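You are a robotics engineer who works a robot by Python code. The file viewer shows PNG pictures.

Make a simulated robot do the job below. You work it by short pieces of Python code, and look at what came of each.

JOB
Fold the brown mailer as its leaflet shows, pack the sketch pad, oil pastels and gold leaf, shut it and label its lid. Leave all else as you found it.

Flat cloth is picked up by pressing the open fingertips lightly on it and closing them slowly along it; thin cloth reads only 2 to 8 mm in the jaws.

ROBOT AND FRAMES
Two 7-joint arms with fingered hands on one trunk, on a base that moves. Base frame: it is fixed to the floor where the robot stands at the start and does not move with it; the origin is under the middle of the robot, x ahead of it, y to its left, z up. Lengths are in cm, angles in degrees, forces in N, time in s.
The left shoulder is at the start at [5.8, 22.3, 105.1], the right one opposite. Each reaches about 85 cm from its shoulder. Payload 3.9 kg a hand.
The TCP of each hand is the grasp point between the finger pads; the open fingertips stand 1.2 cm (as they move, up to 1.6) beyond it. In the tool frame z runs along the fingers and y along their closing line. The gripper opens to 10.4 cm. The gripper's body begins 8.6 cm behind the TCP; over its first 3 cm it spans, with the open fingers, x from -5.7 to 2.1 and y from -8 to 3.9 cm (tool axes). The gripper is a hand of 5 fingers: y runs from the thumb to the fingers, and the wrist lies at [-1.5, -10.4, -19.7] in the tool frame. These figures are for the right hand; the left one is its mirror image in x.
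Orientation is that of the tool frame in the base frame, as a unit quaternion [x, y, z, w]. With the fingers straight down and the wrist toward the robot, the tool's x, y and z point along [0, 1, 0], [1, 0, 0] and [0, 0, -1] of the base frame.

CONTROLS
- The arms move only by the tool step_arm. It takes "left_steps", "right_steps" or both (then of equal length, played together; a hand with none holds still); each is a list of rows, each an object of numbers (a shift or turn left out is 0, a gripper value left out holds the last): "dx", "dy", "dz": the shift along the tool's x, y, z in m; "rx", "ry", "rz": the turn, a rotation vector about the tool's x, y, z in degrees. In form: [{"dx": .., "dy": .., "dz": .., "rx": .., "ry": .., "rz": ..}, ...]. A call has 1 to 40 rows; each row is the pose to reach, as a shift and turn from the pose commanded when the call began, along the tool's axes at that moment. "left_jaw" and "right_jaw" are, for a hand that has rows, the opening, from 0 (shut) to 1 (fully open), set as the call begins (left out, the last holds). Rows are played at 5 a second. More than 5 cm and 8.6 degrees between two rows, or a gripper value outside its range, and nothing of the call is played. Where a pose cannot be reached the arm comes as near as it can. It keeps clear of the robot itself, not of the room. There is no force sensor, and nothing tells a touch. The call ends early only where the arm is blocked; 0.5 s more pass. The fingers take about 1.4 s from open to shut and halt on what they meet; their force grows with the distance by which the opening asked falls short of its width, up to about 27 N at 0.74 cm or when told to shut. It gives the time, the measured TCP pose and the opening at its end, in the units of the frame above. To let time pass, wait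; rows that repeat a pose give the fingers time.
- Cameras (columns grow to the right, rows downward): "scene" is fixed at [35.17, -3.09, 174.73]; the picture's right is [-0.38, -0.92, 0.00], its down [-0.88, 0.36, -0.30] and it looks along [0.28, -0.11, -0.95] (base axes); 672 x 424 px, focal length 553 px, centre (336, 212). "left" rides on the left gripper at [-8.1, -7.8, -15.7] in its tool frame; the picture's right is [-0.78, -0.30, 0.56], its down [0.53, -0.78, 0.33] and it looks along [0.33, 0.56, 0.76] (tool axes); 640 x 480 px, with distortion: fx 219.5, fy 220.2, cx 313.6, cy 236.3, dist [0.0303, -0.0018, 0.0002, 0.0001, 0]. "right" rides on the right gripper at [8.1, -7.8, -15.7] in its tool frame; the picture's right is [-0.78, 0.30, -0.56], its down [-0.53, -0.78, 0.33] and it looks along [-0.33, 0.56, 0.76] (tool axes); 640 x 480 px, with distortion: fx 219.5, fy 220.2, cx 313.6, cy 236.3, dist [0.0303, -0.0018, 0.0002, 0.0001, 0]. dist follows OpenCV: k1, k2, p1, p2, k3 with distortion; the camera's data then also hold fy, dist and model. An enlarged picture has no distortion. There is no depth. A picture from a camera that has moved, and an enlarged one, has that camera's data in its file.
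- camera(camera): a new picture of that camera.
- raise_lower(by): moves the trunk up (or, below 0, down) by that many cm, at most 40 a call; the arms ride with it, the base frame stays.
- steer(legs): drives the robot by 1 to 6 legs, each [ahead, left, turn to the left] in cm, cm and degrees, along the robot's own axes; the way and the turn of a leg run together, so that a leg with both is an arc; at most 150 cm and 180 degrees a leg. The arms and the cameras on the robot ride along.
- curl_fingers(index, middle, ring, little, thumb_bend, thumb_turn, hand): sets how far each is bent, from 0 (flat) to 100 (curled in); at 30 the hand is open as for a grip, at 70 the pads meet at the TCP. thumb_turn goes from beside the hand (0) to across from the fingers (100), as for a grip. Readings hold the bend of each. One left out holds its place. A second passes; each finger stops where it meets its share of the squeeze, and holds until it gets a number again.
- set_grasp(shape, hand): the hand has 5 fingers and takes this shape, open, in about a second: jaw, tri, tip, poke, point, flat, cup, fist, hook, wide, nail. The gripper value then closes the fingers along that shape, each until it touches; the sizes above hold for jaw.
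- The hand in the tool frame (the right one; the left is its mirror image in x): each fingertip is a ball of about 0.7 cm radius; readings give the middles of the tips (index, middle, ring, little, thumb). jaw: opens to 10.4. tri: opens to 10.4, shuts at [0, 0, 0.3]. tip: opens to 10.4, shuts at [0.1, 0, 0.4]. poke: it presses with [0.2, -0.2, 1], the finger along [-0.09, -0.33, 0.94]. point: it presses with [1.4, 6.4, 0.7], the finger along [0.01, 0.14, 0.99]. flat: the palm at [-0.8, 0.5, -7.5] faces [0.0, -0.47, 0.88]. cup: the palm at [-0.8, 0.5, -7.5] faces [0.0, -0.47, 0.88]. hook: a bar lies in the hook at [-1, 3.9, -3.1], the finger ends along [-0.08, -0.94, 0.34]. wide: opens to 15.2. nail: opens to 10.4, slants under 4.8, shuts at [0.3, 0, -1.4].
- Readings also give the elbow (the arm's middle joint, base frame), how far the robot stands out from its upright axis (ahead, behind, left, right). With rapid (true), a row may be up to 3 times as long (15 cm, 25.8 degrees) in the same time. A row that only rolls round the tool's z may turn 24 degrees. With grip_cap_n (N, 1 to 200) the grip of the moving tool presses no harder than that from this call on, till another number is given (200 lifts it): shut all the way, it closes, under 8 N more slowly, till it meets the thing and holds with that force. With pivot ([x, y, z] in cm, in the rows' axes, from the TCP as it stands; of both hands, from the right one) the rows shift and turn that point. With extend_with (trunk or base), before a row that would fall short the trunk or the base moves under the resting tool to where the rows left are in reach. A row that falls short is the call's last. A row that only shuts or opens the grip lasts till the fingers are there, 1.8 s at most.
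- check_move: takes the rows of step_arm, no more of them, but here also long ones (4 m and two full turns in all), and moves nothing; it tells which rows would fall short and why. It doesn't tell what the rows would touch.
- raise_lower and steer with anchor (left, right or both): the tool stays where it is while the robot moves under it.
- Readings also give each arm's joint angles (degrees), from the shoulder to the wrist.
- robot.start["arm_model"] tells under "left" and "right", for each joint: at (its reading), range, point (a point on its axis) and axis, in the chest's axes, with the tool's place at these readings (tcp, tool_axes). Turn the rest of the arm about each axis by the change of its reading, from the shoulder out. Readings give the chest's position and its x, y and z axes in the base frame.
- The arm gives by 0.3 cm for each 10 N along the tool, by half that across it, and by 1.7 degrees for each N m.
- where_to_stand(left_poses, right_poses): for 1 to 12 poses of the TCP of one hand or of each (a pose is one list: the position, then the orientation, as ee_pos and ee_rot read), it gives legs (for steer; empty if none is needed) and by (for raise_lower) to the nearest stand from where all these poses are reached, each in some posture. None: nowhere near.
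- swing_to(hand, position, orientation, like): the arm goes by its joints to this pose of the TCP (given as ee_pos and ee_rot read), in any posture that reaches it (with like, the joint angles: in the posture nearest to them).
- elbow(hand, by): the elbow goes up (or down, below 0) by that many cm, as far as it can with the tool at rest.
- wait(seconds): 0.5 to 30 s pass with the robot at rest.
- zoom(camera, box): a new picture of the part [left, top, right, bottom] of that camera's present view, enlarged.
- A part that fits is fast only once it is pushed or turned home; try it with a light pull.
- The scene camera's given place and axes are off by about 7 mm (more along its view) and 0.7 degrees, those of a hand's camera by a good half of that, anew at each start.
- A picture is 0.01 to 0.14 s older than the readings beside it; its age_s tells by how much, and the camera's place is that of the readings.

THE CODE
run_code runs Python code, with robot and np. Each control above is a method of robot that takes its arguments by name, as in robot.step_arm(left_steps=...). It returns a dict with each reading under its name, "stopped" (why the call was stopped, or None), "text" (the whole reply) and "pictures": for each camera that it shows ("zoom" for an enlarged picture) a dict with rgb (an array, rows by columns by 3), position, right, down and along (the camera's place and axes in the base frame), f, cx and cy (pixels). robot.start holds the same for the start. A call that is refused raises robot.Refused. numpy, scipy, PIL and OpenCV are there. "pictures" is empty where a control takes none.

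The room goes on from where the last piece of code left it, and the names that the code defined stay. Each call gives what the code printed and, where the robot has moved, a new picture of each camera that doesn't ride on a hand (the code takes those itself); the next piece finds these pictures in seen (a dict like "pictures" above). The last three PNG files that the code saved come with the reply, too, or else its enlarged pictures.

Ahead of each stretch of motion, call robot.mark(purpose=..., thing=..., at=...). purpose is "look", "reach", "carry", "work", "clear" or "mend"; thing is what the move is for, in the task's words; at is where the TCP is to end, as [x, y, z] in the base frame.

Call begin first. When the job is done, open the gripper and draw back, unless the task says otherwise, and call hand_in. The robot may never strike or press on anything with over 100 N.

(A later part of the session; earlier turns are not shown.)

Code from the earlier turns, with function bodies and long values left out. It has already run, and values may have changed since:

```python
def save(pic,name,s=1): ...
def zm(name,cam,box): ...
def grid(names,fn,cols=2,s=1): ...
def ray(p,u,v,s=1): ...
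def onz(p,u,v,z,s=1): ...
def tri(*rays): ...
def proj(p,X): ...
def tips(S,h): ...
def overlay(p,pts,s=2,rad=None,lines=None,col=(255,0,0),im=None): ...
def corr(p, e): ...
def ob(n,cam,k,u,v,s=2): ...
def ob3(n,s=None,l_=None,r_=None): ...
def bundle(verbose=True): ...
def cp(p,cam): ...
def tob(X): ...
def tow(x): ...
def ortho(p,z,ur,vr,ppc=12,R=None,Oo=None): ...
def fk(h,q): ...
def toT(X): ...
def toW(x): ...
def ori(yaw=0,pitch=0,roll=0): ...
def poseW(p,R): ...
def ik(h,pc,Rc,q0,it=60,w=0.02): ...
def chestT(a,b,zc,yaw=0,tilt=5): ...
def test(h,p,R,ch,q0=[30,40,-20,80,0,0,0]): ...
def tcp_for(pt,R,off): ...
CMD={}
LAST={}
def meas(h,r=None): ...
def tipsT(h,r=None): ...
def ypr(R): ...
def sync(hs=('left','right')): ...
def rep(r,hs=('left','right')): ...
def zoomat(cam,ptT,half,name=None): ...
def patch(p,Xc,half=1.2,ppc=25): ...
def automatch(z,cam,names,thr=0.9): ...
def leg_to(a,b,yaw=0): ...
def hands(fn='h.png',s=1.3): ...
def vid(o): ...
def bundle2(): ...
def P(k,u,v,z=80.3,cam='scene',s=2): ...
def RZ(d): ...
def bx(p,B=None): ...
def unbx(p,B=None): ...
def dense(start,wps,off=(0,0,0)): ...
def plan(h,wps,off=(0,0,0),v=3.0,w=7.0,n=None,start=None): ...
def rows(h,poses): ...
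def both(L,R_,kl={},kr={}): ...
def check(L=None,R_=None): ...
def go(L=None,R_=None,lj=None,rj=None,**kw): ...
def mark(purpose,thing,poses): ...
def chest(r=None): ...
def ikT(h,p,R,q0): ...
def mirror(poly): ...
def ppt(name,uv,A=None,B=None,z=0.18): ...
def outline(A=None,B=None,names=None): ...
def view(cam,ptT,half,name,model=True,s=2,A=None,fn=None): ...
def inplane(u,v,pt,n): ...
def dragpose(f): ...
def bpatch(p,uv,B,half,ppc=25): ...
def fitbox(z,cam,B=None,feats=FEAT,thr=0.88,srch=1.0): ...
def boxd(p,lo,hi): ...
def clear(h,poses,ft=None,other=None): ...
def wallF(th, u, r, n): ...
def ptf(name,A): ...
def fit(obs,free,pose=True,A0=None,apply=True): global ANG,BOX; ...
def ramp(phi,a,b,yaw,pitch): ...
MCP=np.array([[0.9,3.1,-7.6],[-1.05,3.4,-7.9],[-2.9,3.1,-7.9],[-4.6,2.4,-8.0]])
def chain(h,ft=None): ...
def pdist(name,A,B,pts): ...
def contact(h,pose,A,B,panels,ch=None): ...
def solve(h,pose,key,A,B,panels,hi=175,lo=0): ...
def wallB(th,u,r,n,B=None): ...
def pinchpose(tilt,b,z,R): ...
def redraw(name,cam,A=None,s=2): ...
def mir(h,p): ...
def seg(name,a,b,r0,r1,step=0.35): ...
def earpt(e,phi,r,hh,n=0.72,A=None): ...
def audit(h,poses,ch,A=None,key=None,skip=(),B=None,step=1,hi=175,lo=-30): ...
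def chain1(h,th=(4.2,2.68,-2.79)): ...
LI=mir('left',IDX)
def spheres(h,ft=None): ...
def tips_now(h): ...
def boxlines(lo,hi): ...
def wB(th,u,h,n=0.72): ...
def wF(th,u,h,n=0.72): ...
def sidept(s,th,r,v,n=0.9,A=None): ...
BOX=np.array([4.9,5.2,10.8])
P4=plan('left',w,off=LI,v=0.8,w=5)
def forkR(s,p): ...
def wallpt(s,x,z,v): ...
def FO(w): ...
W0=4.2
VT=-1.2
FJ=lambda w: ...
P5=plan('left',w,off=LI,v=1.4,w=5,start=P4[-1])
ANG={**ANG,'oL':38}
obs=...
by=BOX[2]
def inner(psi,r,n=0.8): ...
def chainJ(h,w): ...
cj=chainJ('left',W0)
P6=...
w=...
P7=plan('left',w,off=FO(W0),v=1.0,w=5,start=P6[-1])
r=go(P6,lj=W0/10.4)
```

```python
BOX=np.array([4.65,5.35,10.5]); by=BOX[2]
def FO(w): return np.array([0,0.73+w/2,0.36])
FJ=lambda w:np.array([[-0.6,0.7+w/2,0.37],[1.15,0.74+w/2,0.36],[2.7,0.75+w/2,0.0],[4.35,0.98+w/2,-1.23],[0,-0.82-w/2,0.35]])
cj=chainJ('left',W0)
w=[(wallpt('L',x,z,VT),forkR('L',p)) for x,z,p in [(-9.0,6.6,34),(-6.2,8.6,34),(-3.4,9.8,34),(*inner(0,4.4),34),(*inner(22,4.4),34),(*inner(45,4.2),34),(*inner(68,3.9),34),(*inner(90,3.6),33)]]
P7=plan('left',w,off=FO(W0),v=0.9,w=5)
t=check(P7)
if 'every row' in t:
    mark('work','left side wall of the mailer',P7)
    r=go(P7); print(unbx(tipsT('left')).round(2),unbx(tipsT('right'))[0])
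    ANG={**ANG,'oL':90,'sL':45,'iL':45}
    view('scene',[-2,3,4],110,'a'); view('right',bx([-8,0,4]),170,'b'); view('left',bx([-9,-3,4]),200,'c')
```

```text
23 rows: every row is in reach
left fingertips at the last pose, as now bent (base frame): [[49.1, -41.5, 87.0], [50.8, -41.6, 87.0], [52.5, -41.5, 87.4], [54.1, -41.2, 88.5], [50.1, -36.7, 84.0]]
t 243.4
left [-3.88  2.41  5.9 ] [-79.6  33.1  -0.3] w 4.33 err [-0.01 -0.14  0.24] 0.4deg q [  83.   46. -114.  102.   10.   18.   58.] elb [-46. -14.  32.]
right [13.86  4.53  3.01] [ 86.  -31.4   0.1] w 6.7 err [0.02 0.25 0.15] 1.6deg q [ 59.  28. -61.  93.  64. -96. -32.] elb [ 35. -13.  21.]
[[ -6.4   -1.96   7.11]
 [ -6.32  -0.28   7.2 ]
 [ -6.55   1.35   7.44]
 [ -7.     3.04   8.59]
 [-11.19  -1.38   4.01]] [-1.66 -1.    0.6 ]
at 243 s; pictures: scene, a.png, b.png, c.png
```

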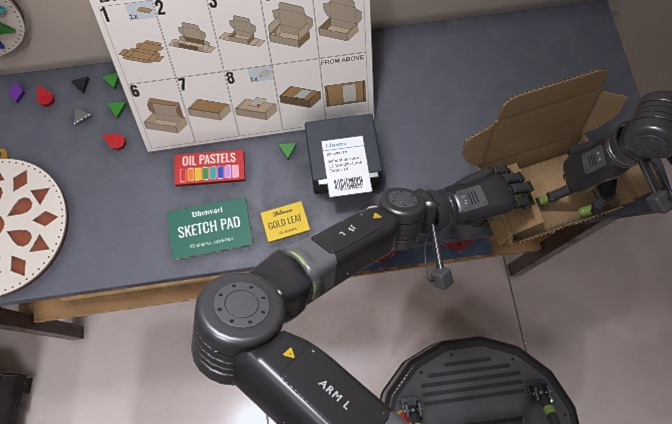

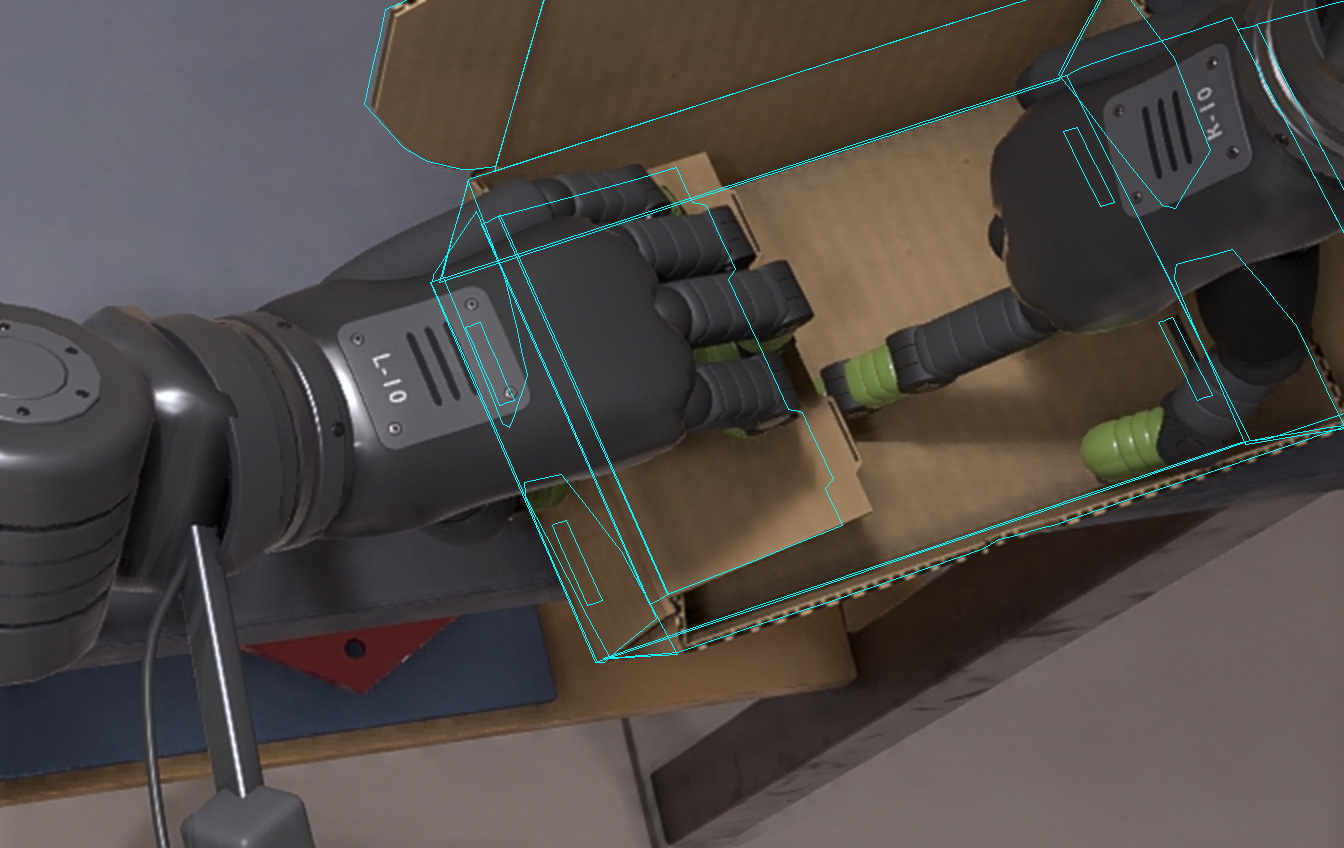

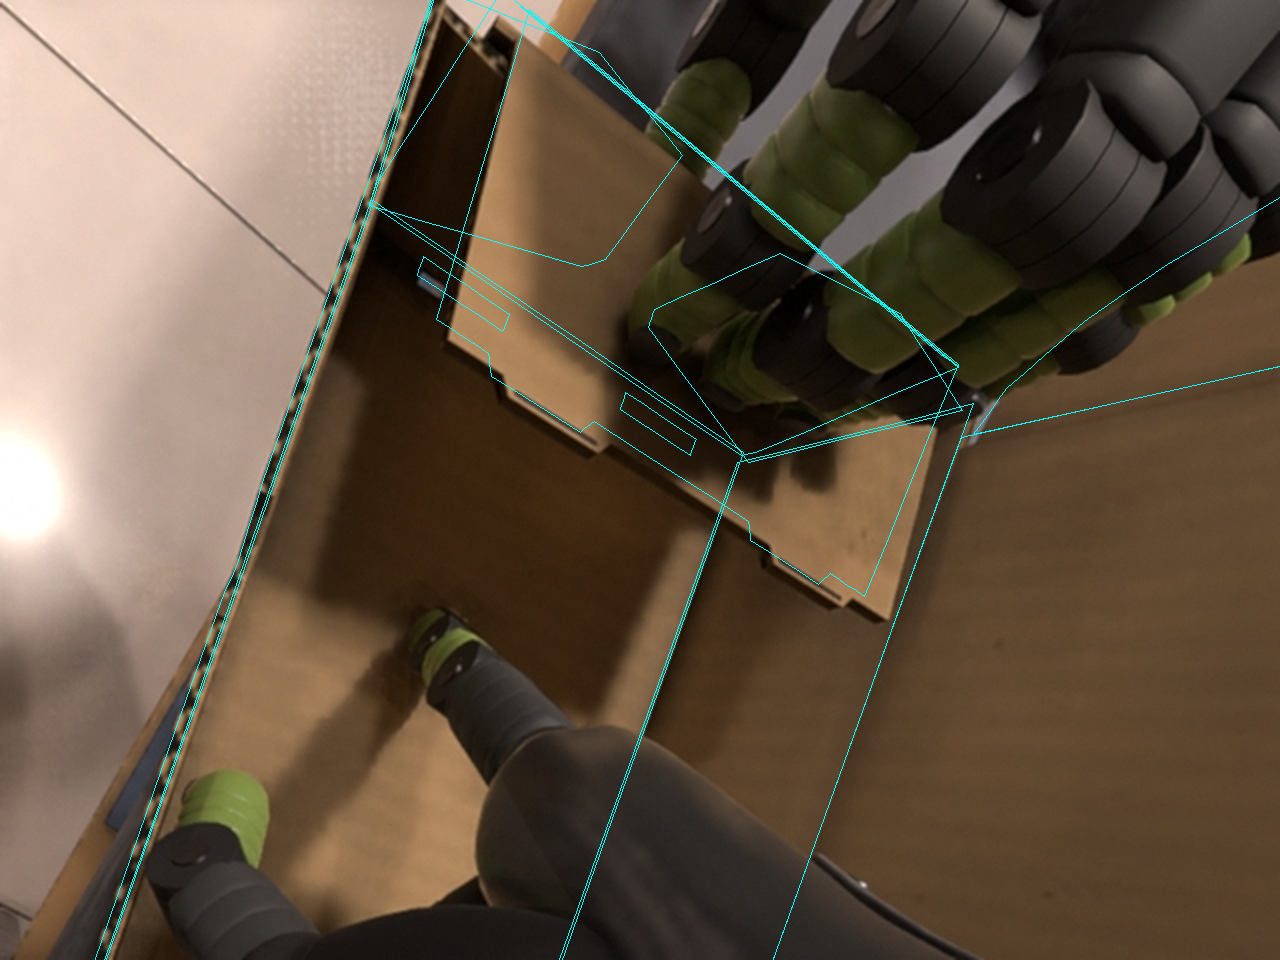

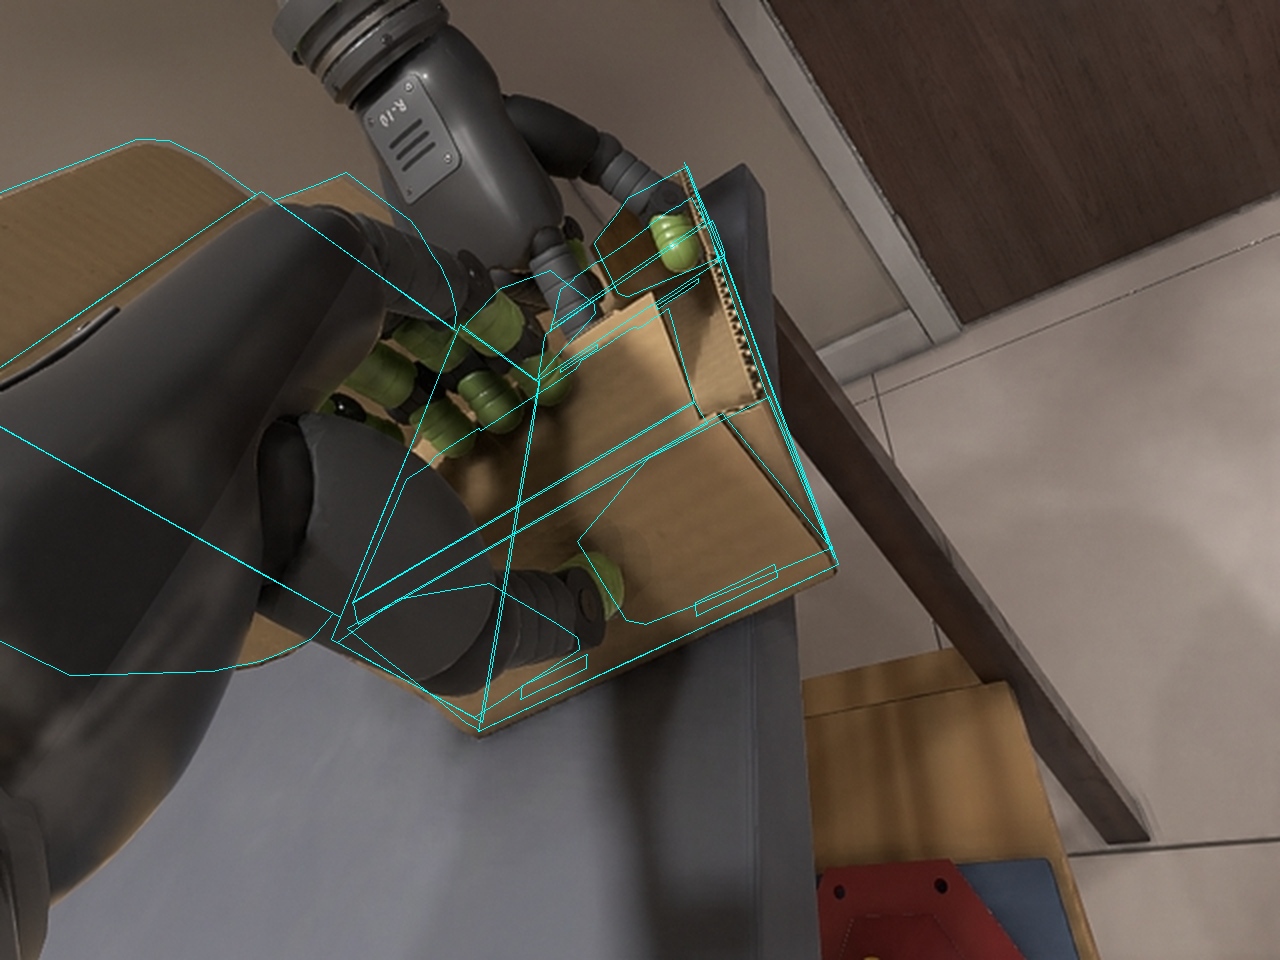

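```python
obs=[('a','scene','iL',(-21.84,5.49),708,153,0.0),('a','scene','iL',(-21.84,-5.49),872,512,0.0),('a','scene','F',(-10.1,-11.57),688,646,0.09),('a','scene','wL',(-13.82,21.05),392,8,0.09),('a','scene','floor',(-10.36,-6.08),604,657,0.09),('a','scene','floor',(9.46,-1.92),1169,316),
('b','right','iL',(-21.84,-5.49),448,338,0.0),('b','right','iL',(-21.84,5.49),889,614,0.0),('b','right','oL',(-15.93,-6.2),497,20,0.0),
('c','left','iL',(-21.84,-5.49),653,293,0.0),('c','left','oL',(-15.93,-6.2),722,418,0.0),('c','left','floor',(-10.36,-6.08),836,570,0.0),('c','left','floor',(-10.36,6.08),478,737,0.0)]
fit(obs,['oL','sL','iL','F','B']); print(unbx(tipsT('left')).round(2),unbx(tipsT('right'))[0])
print(unbx(ppt('iL',[(-16.55,0),(-22.15,0)],z=0.09)))
```

```text
{'oL': 93.54, 'sL': 45.92, 'iL': 35.37, 'F': 78.35, 'B': 78.15} [ 4.85  5.5  10.69] res [0.22 0.1  0.1  0.03 0.07 0.15 0.01 0.08 0.07 0.17 0.32 0.19 0.28]
[[ -6.63  -2.05   7.11]
 [ -6.55  -0.37   7.2 ]
 [ -6.77   1.27   7.44]
 [ -7.22   2.96   8.59]
 [-11.42  -1.45   4.01]] [-1.89 -1.1   0.6 ]
[[-9.55  0.    6.11]
 [-3.97 -0.    6.62]]
at 243 s; pictures: none, as the robot has not moved
```

```python
def forkwp(s,psi,r,w,xt=-0.85,pmax=34):
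    x,z=inner(psi,r); d=w+1.55; p=min(pmax,np.degrees(np.arccos(min(1,(x-xt)/d))))
    print('psi',psi,'F %.2f %.2f'%(x,z),'p %.0f'%p,'T %.2f %.2f'%(x-d*np.cos(np.radians(p)),z-d*np.sin(np.radians(p))))
    return (wallpt(s,x,z,VT-0.15),forkR(s,p))
P8=plan('left',[forkwp('L',105,2.8,3.3),forkwp('L',127,3.25,3.3)],off=FO(3.3),v=0.55,w=3.5)
P9=plan('left',[forkwp('L',142,2.7,2.1,pmax=18),forkwp('L',156,3.2,2.1,pmax=11)],off=FO(2.1),v=0.45,w=3.5,start=P8[-1])
print(unbx(np.array([CMD['left'][0]]+[p for p,_ in P8+P9])).round(2))
t=check(P8+P9)
```

```text
psi 105 F 3.40 6.09 p 29 T -0.85 3.76
psi 127 F 3.63 4.62 p 22 T -0.85 2.77
psi 142 F 2.88 4.23 p 0 T -0.77 4.23
psi 156 F 2.64 3.19 p 11 T -0.94 2.49
[[-9.12 -1.28  5.66]
 [-9.17 -1.31  5.48]
 [-9.2  -1.35  5.14]
 [-9.15 -1.35  4.69]
 [-9.09 -1.35  4.24]
 [-9.07 -1.35  4.04]
 [-9.09 -1.35  4.09]
 [-9.13 -1.35  4.16]
 [-9.17 -1.35  4.25]
 [-9.2  -1.35  4.33]
 [-9.23 -1.35  4.41]
 [-9.25 -1.35  4.49]
 [-9.26 -1.35  4.58]
 [-9.34 -1.35  4.22]
 [-9.42 -1.35  3.82]
 [-9.5  -1.35  3.39]
 [-9.54 -1.35  3.2 ]]
16 rows: every row is in reach
left fingertips at the last pose, as now bent (base frame): [[49.1, -41.3, 83.5], [50.8, -41.5, 83.7], [52.4, -41.5, 83.9], [54.0, -41.6, 85.2], [50.1, -35.8, 82.5]]
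at 243 s; pictures: scene
```

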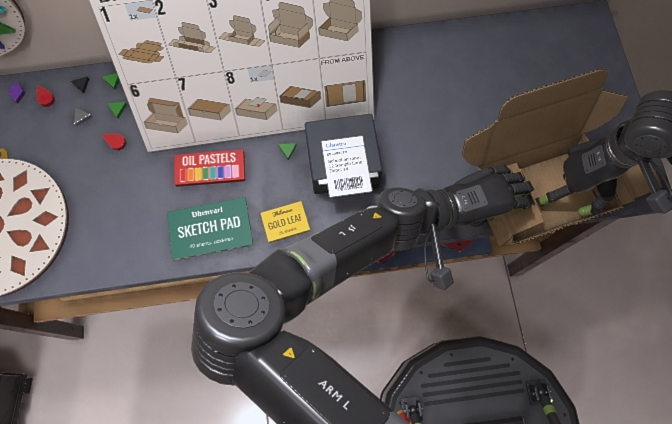

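```python
P9=plan('left',[forkwp('L',155,3.1,2.1,pmax=11)],off=FO(2.1),v=0.5,w=3.5,start=P8[-1])
mark('work','left inner wall of the mailer',P9)
r=go(P8,lj=3.3/10.4); print(unbx(tipsT('left')).round(2)[[0,1,4]])
view('right',bx([-8,0,4]),130,'c',A={**ANG,'oL':90,'sL':63,'iL':63})
r=go(P9,lj=2.1/10.4); print(unbx(tipsT('left')).round(2)[[0,1,4]])
ANG={**ANG,'oL':90,'sL':77,'iL':77}
view('scene',[-2,3,4],90,'a'); view('right',bx([-8,0,3]),130,'b')
```

```text
psi 155 F 2.64 3.32 p 11 T -0.94 2.63
t 245.0
left [-3.99  2.54  4.43] [-79.3  22.9  -0.1] w 3.34 err [-0.19  0.05  0.39] 0.4deg q [  94.   40. -126.  103.   10.   12.   66.] elb [-43. -11.  36.]
right [13.16  4.57  3.3 ] [ 85.9 -30.8   0.1] w 6.2 err [-0.67  0.28  0.44] 2.2deg q [ 59.  28. -61.  93.  64. -96. -32.] elb [ 35. -13.  21.]
[[ -7.02  -1.93   5.03]
 [ -6.88  -0.13   4.99]
 [-11.06  -1.24   3.37]]
t 246.5
left [-4.01  2.43  4.09] [-79.5  11.9   0.3] w 3.3 err [0.25 0.03 0.75] 1.0deg q [ 106.   30. -138.  104.   12.    8.   74.] elb [-38.  -9.  42.]
right [13.51  4.39  3.43] [ 85.8 -30.8   0.2] w 6.25 err [-0.33  0.1   0.57] 2.2deg q [ 59.  28. -61.  93.  64. -96. -32.] elb [ 35. -13.  21.]
[[ -7.13  -1.98   4.3 ]
 [ -6.92  -0.39   4.29]
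 [-11.13  -1.4    3.54]]
at 247 s; pictures: scene, c.png, a.png, b.png
```

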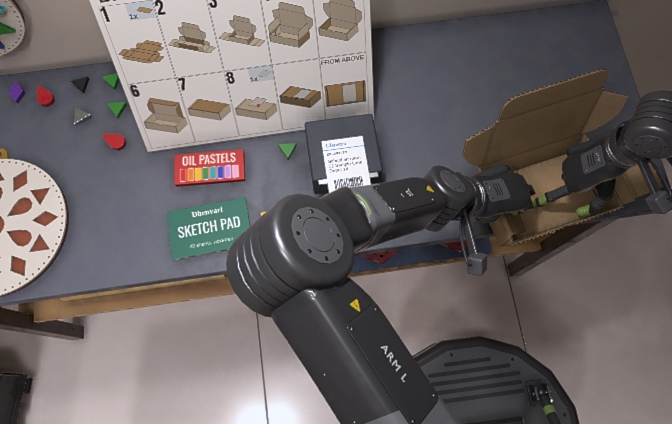

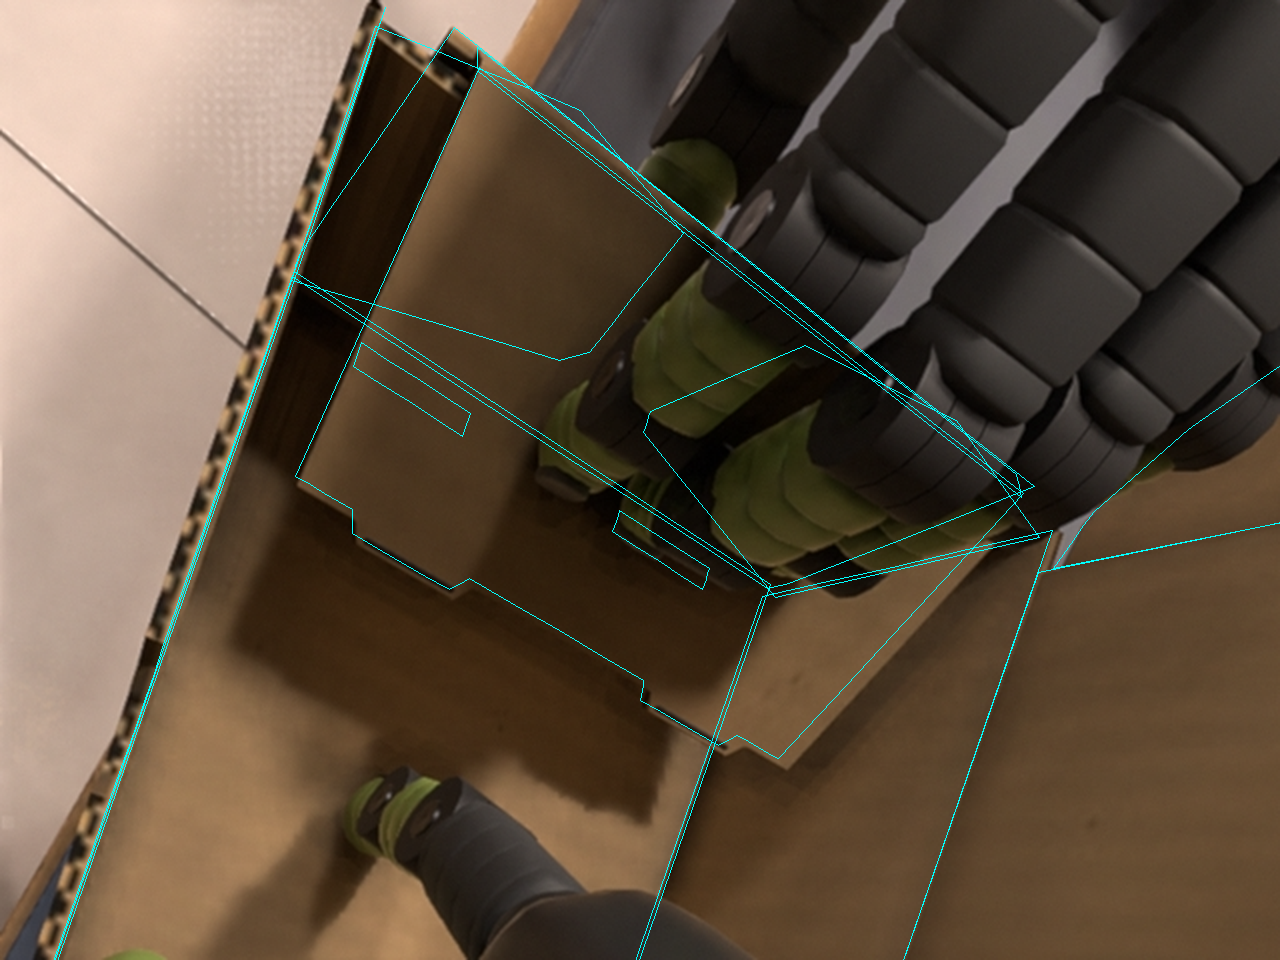

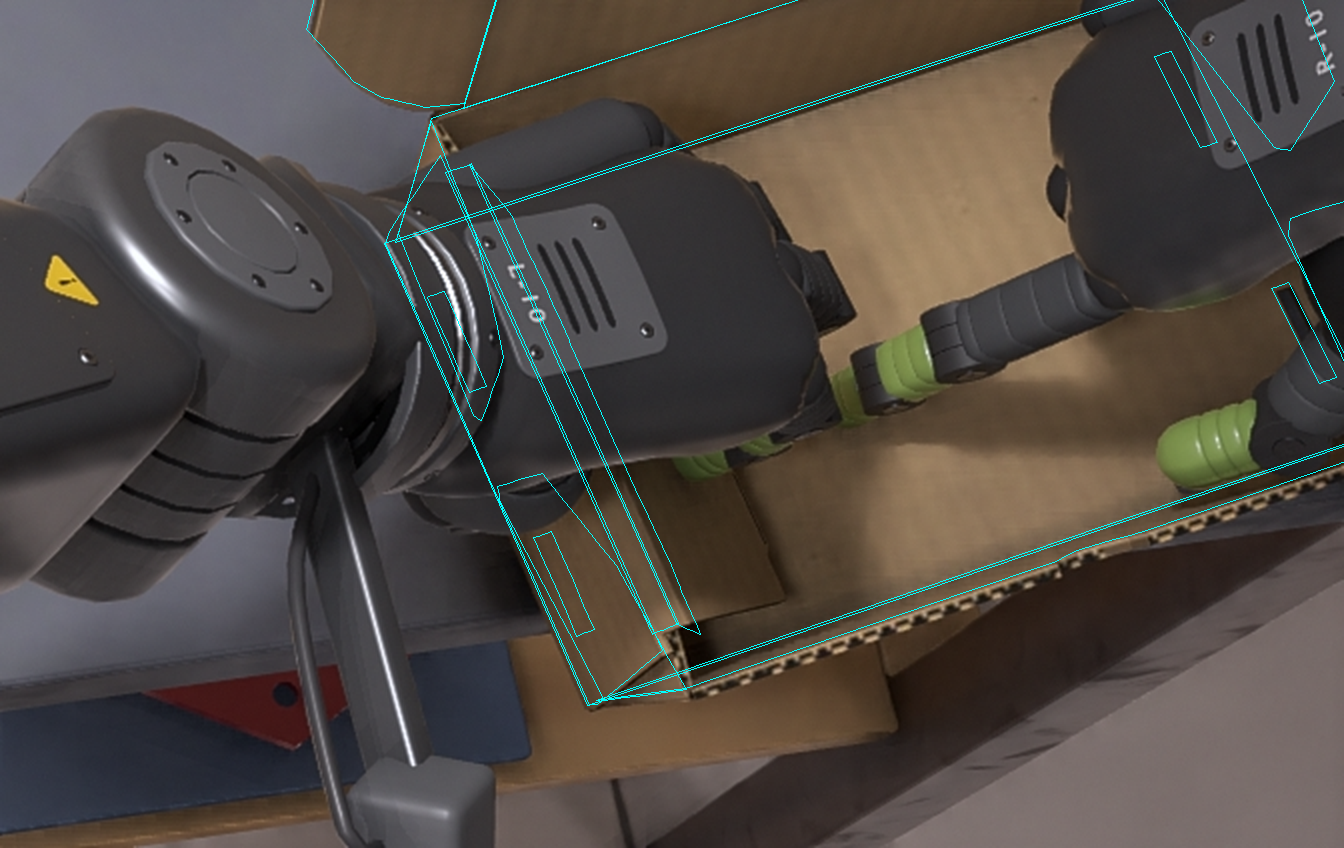

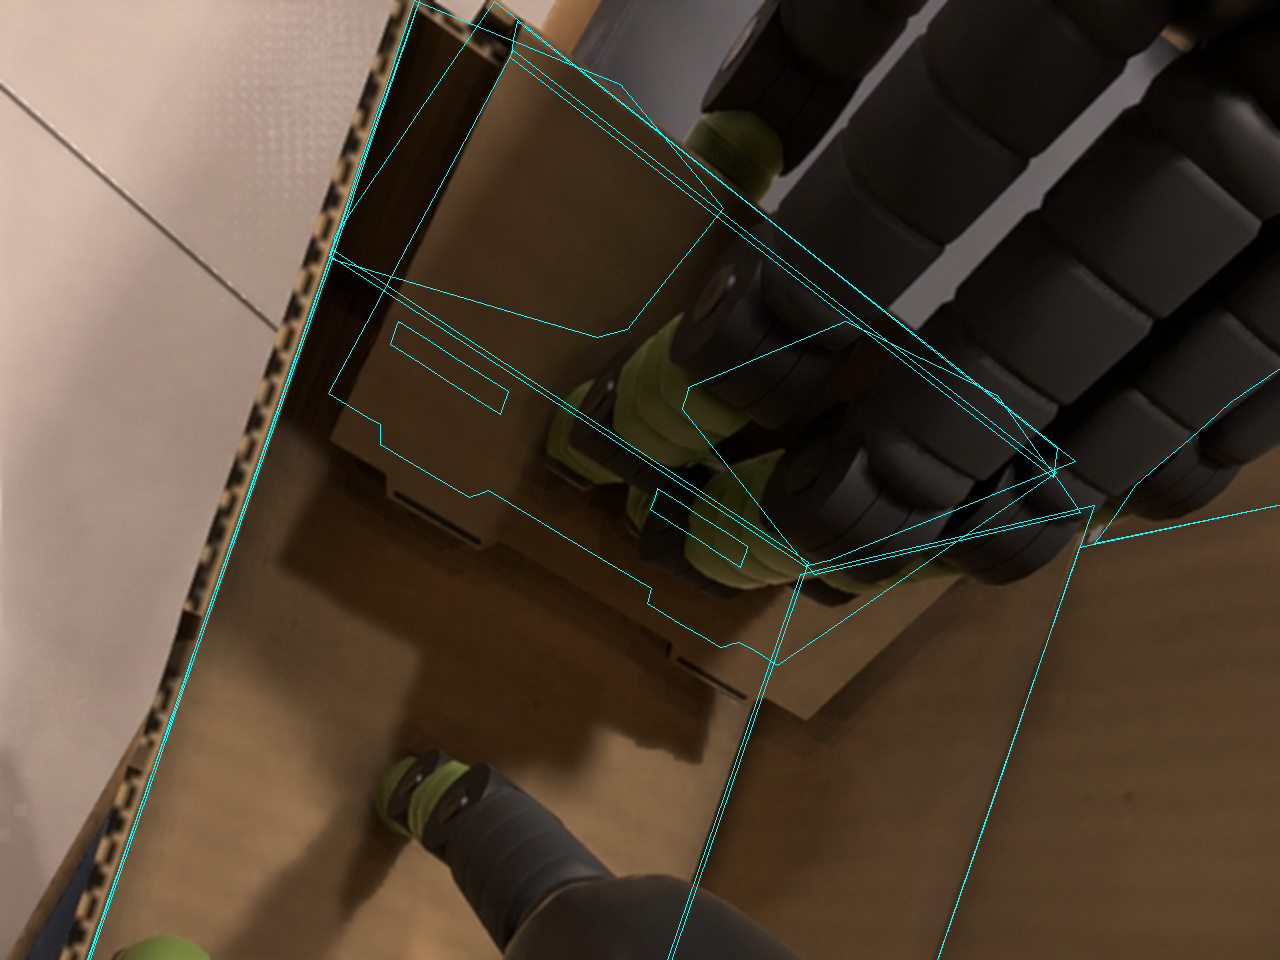

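```python
view('left',bx([-9,-5.5,4]),70,'c',model=False); view('right',bx([-9,-5.5,4.5]),45,'b',model=False); view('scene',bx([-8.5,-4,4]),35,'a',model=False)
print(tips_now('left').round(2)); print(LAST['r']['left_bend'], LAST['r']['text'][-900:])
```

```text
[[-0.78  2.04  0.15]
 [ 0.94  2.22  0.18]
 [ 2.62  1.95 -0.07]
 [ 4.    1.88 -1.31]
 [-0.16 -2.07  0.06]]
[59.0, 58.0, 60.0, 62.0, 58.0, 100.0]  [0.99, 2.35, 0.3], [2.82, 2.05, 0.01], [4.21, 2.05, -1.18], [-0.04, -1.92, 0.16]]
left_joint angles: [106.1, 29.7, -138.4, 103.9, 11.8, 8.2, 73.7]
left_elbow: [47.9, -2.8, 121.79]
right_ee_pos: [47.45, -56.43, 83.55]
right_ee_rot: [0.158, 0.951, -0.262, -0.045]
right_width: 6.25
right_shape: fingers
right_bend: [0.0, 100.0, 100.0, 100.0, 96.0, 60.0]
right_fingertips: [[1.18, 9.95, -2.8], [-0.97, -0.66, -5.74], [-2.53, -1.03, -6.3], [-3.95, -1.06, -6.7], [4.12, 2.73, -2.78]]
right_joint angles: [58.7, 28.2, -61.1, 92.8, 64.0, -96.0, -31.9]
right_elbow: [25.1, -73.15, 101.01]
left joints allow a turn about the tool's z of: [300.0, -170.0]
trunk travel left (down, up): [-28.0, 11.2]
robot x, y, heading: [8.09, -30.78, -15.2]
stands out: [51.6, 37.8, 45.1, 44.0]
chest position: [6.36, -30.37, 116.64]
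chest axes: [[0.9634, -0.2644, -0.0449], [0.2646, 0.9643, 0.0001], [0.0432, -0.012, 0.999]]
at 247 s; pictures: scene, c.png, b.png, a.png
```

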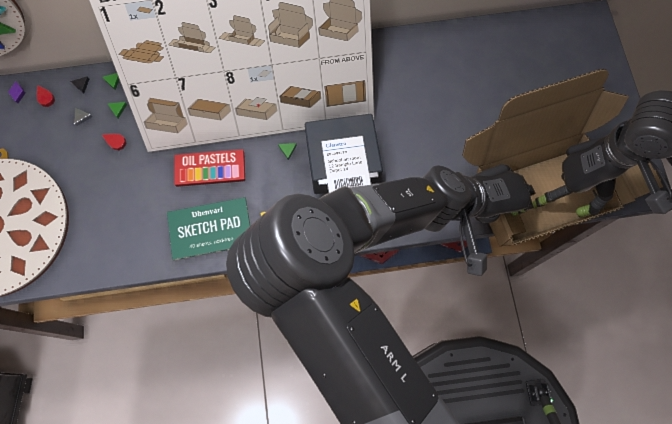

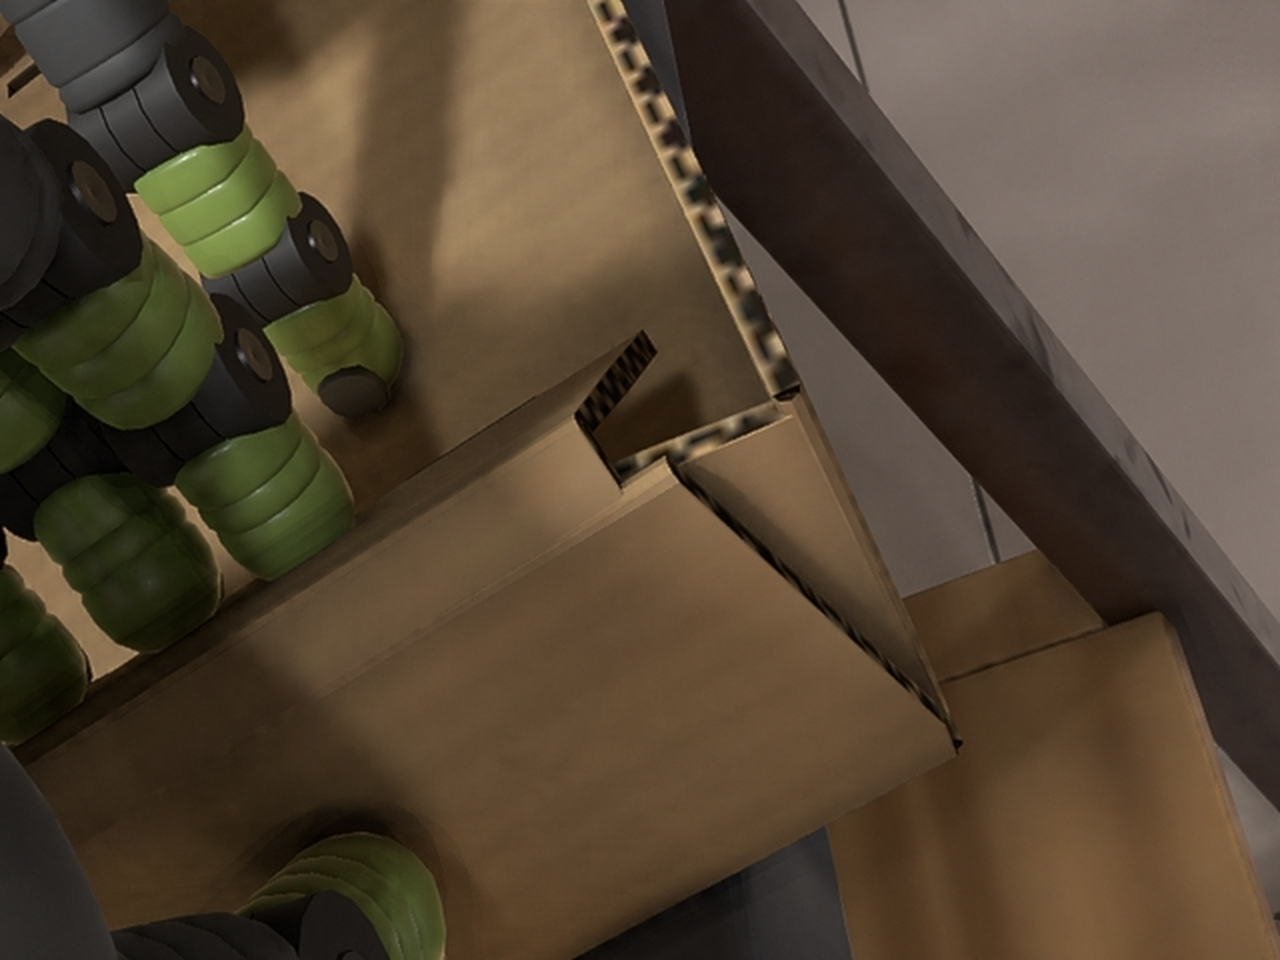

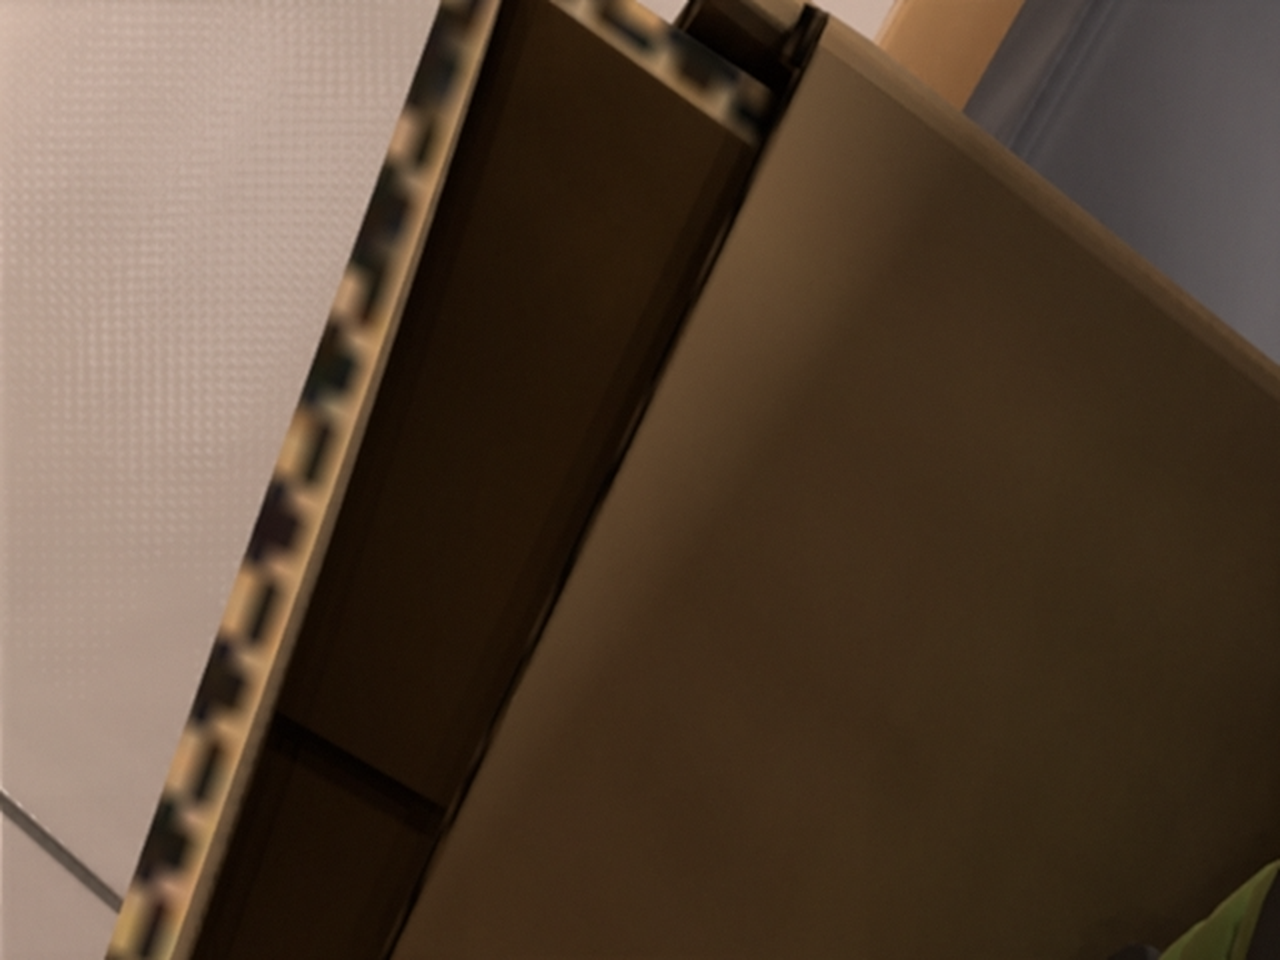

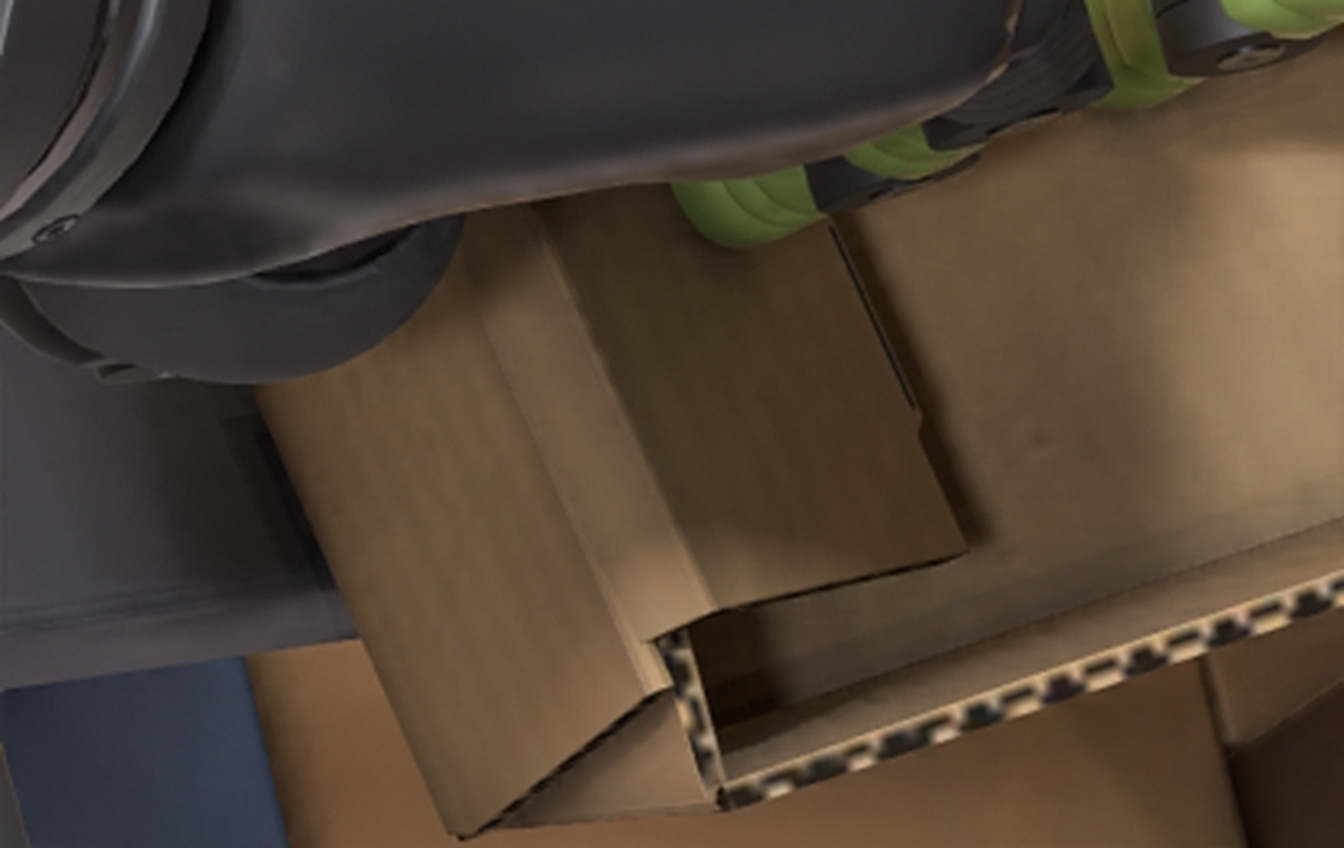

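```python
x,z=inner(171,3.0)
P10=plan('left',[(wallpt('L',x-0.1,z-0.45,VT-0.15),forkR('L',4))],off=FO(1.2),v=0.35,w=2.5)
P11=[(wallpt('L',0.28,2.45,VT-0.15),forkR('L',2))]*3
t=check(P10+P11); print(unbx(np.array([p for p,_ in P10])).round(2))
if 'every row' in t:
    mark('work','left inner wall of the mailer',P11)
    r=go(P10,lj=1.2/10.4); print(unbx(tipsT('left')).round(2)[[0,1,4]])
    r=go(P11,lj=0); print(unbx(tipsT('left')).round(2)[[0,1,4]]); print(r['text'][:300])
    ANG={**ANG,'oL':90,'sL':90,'iL':90}
    view('right',bx([-9.5,-1,2]),100,'b'); view('left',bx([-9,-4.5,3]),90,'c'); view('scene',[-2,3,4],90,'a')
```

```text
7 rows: every row is in reach
left fingertips at the last pose, as now bent (base frame): [[49.2, -40.2, 82.4], [50.8, -40.5, 82.4], [52.6, -40.3, 82.7], [54.0, -40.2, 83.9], [50.0, -36.1, 82.4]]
[[-9.61 -1.35  3.21]
 [-9.74 -1.35  3.01]
 [-9.87 -1.35  2.79]
 [-9.93 -1.35  2.69]]
t 247.9
left [-4.08  2.36  3.99] [-79.4   5.5   0.7] w 3.24 err [0.58 0.03 1.3 ] 1.6deg q [ 112.   22. -144.  104.   14.    7.   78.] elb [-35.  -8.  45.]
right [13.37  4.52  3.33] [ 85.8 -30.4   0. ] w 6.14 err [-0.46  0.23  0.47] 2.6deg q [ 59.  28. -61.  93.  64. -96. -32.] elb [ 35. -13.  21.]
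[[ -6.95  -2.05   3.81]
 [ -6.75  -0.32   3.9 ]
 [-11.11  -1.39   3.59]]
t 249.0
left [-4.08  2.5   3.83] [-79.6   3.9   0.5] w 3.38 err [0.72 0.2  1.38] 2.0deg q [ 113.   20. -146.  103.   15.    8.   79.] elb [-34.  -8.  46.]
right [13.48  4.38  3.22] [ 85.8 -30.8   0.1] w 6.2 err [-0.36  0.1   0.36] 2.2deg q [ 59.  28. -61.  93.  64. -96. -32.] elb [ 35. -13.  21.]
[[ -6.79  -1.92   3.56]
 [ -6.62  -0.08   3.72]
 [-11.1   -1.24   3.48]]
time_s: 249.0
left_ee_pos: [50.07, -38.93, 83.95]
left_ee_rot: [0.999, -0.037, 0.003, 0.034]
left_width: 3.38
left_shape: jaw
left_bend: [56.0, 55.0, 58.0, 62.0, 60.0, 100.0]
left_fingertips: [[-0.63, 2.53, 0.44], [1.22, 2.7, 0.3], [2.82, 2.24, -0.02], [4.21, 2.05, -1.18], [0.03, -1.78, 0.23]]
left_
at 249 s; pictures: scene, b.png, c.png, a.png
```

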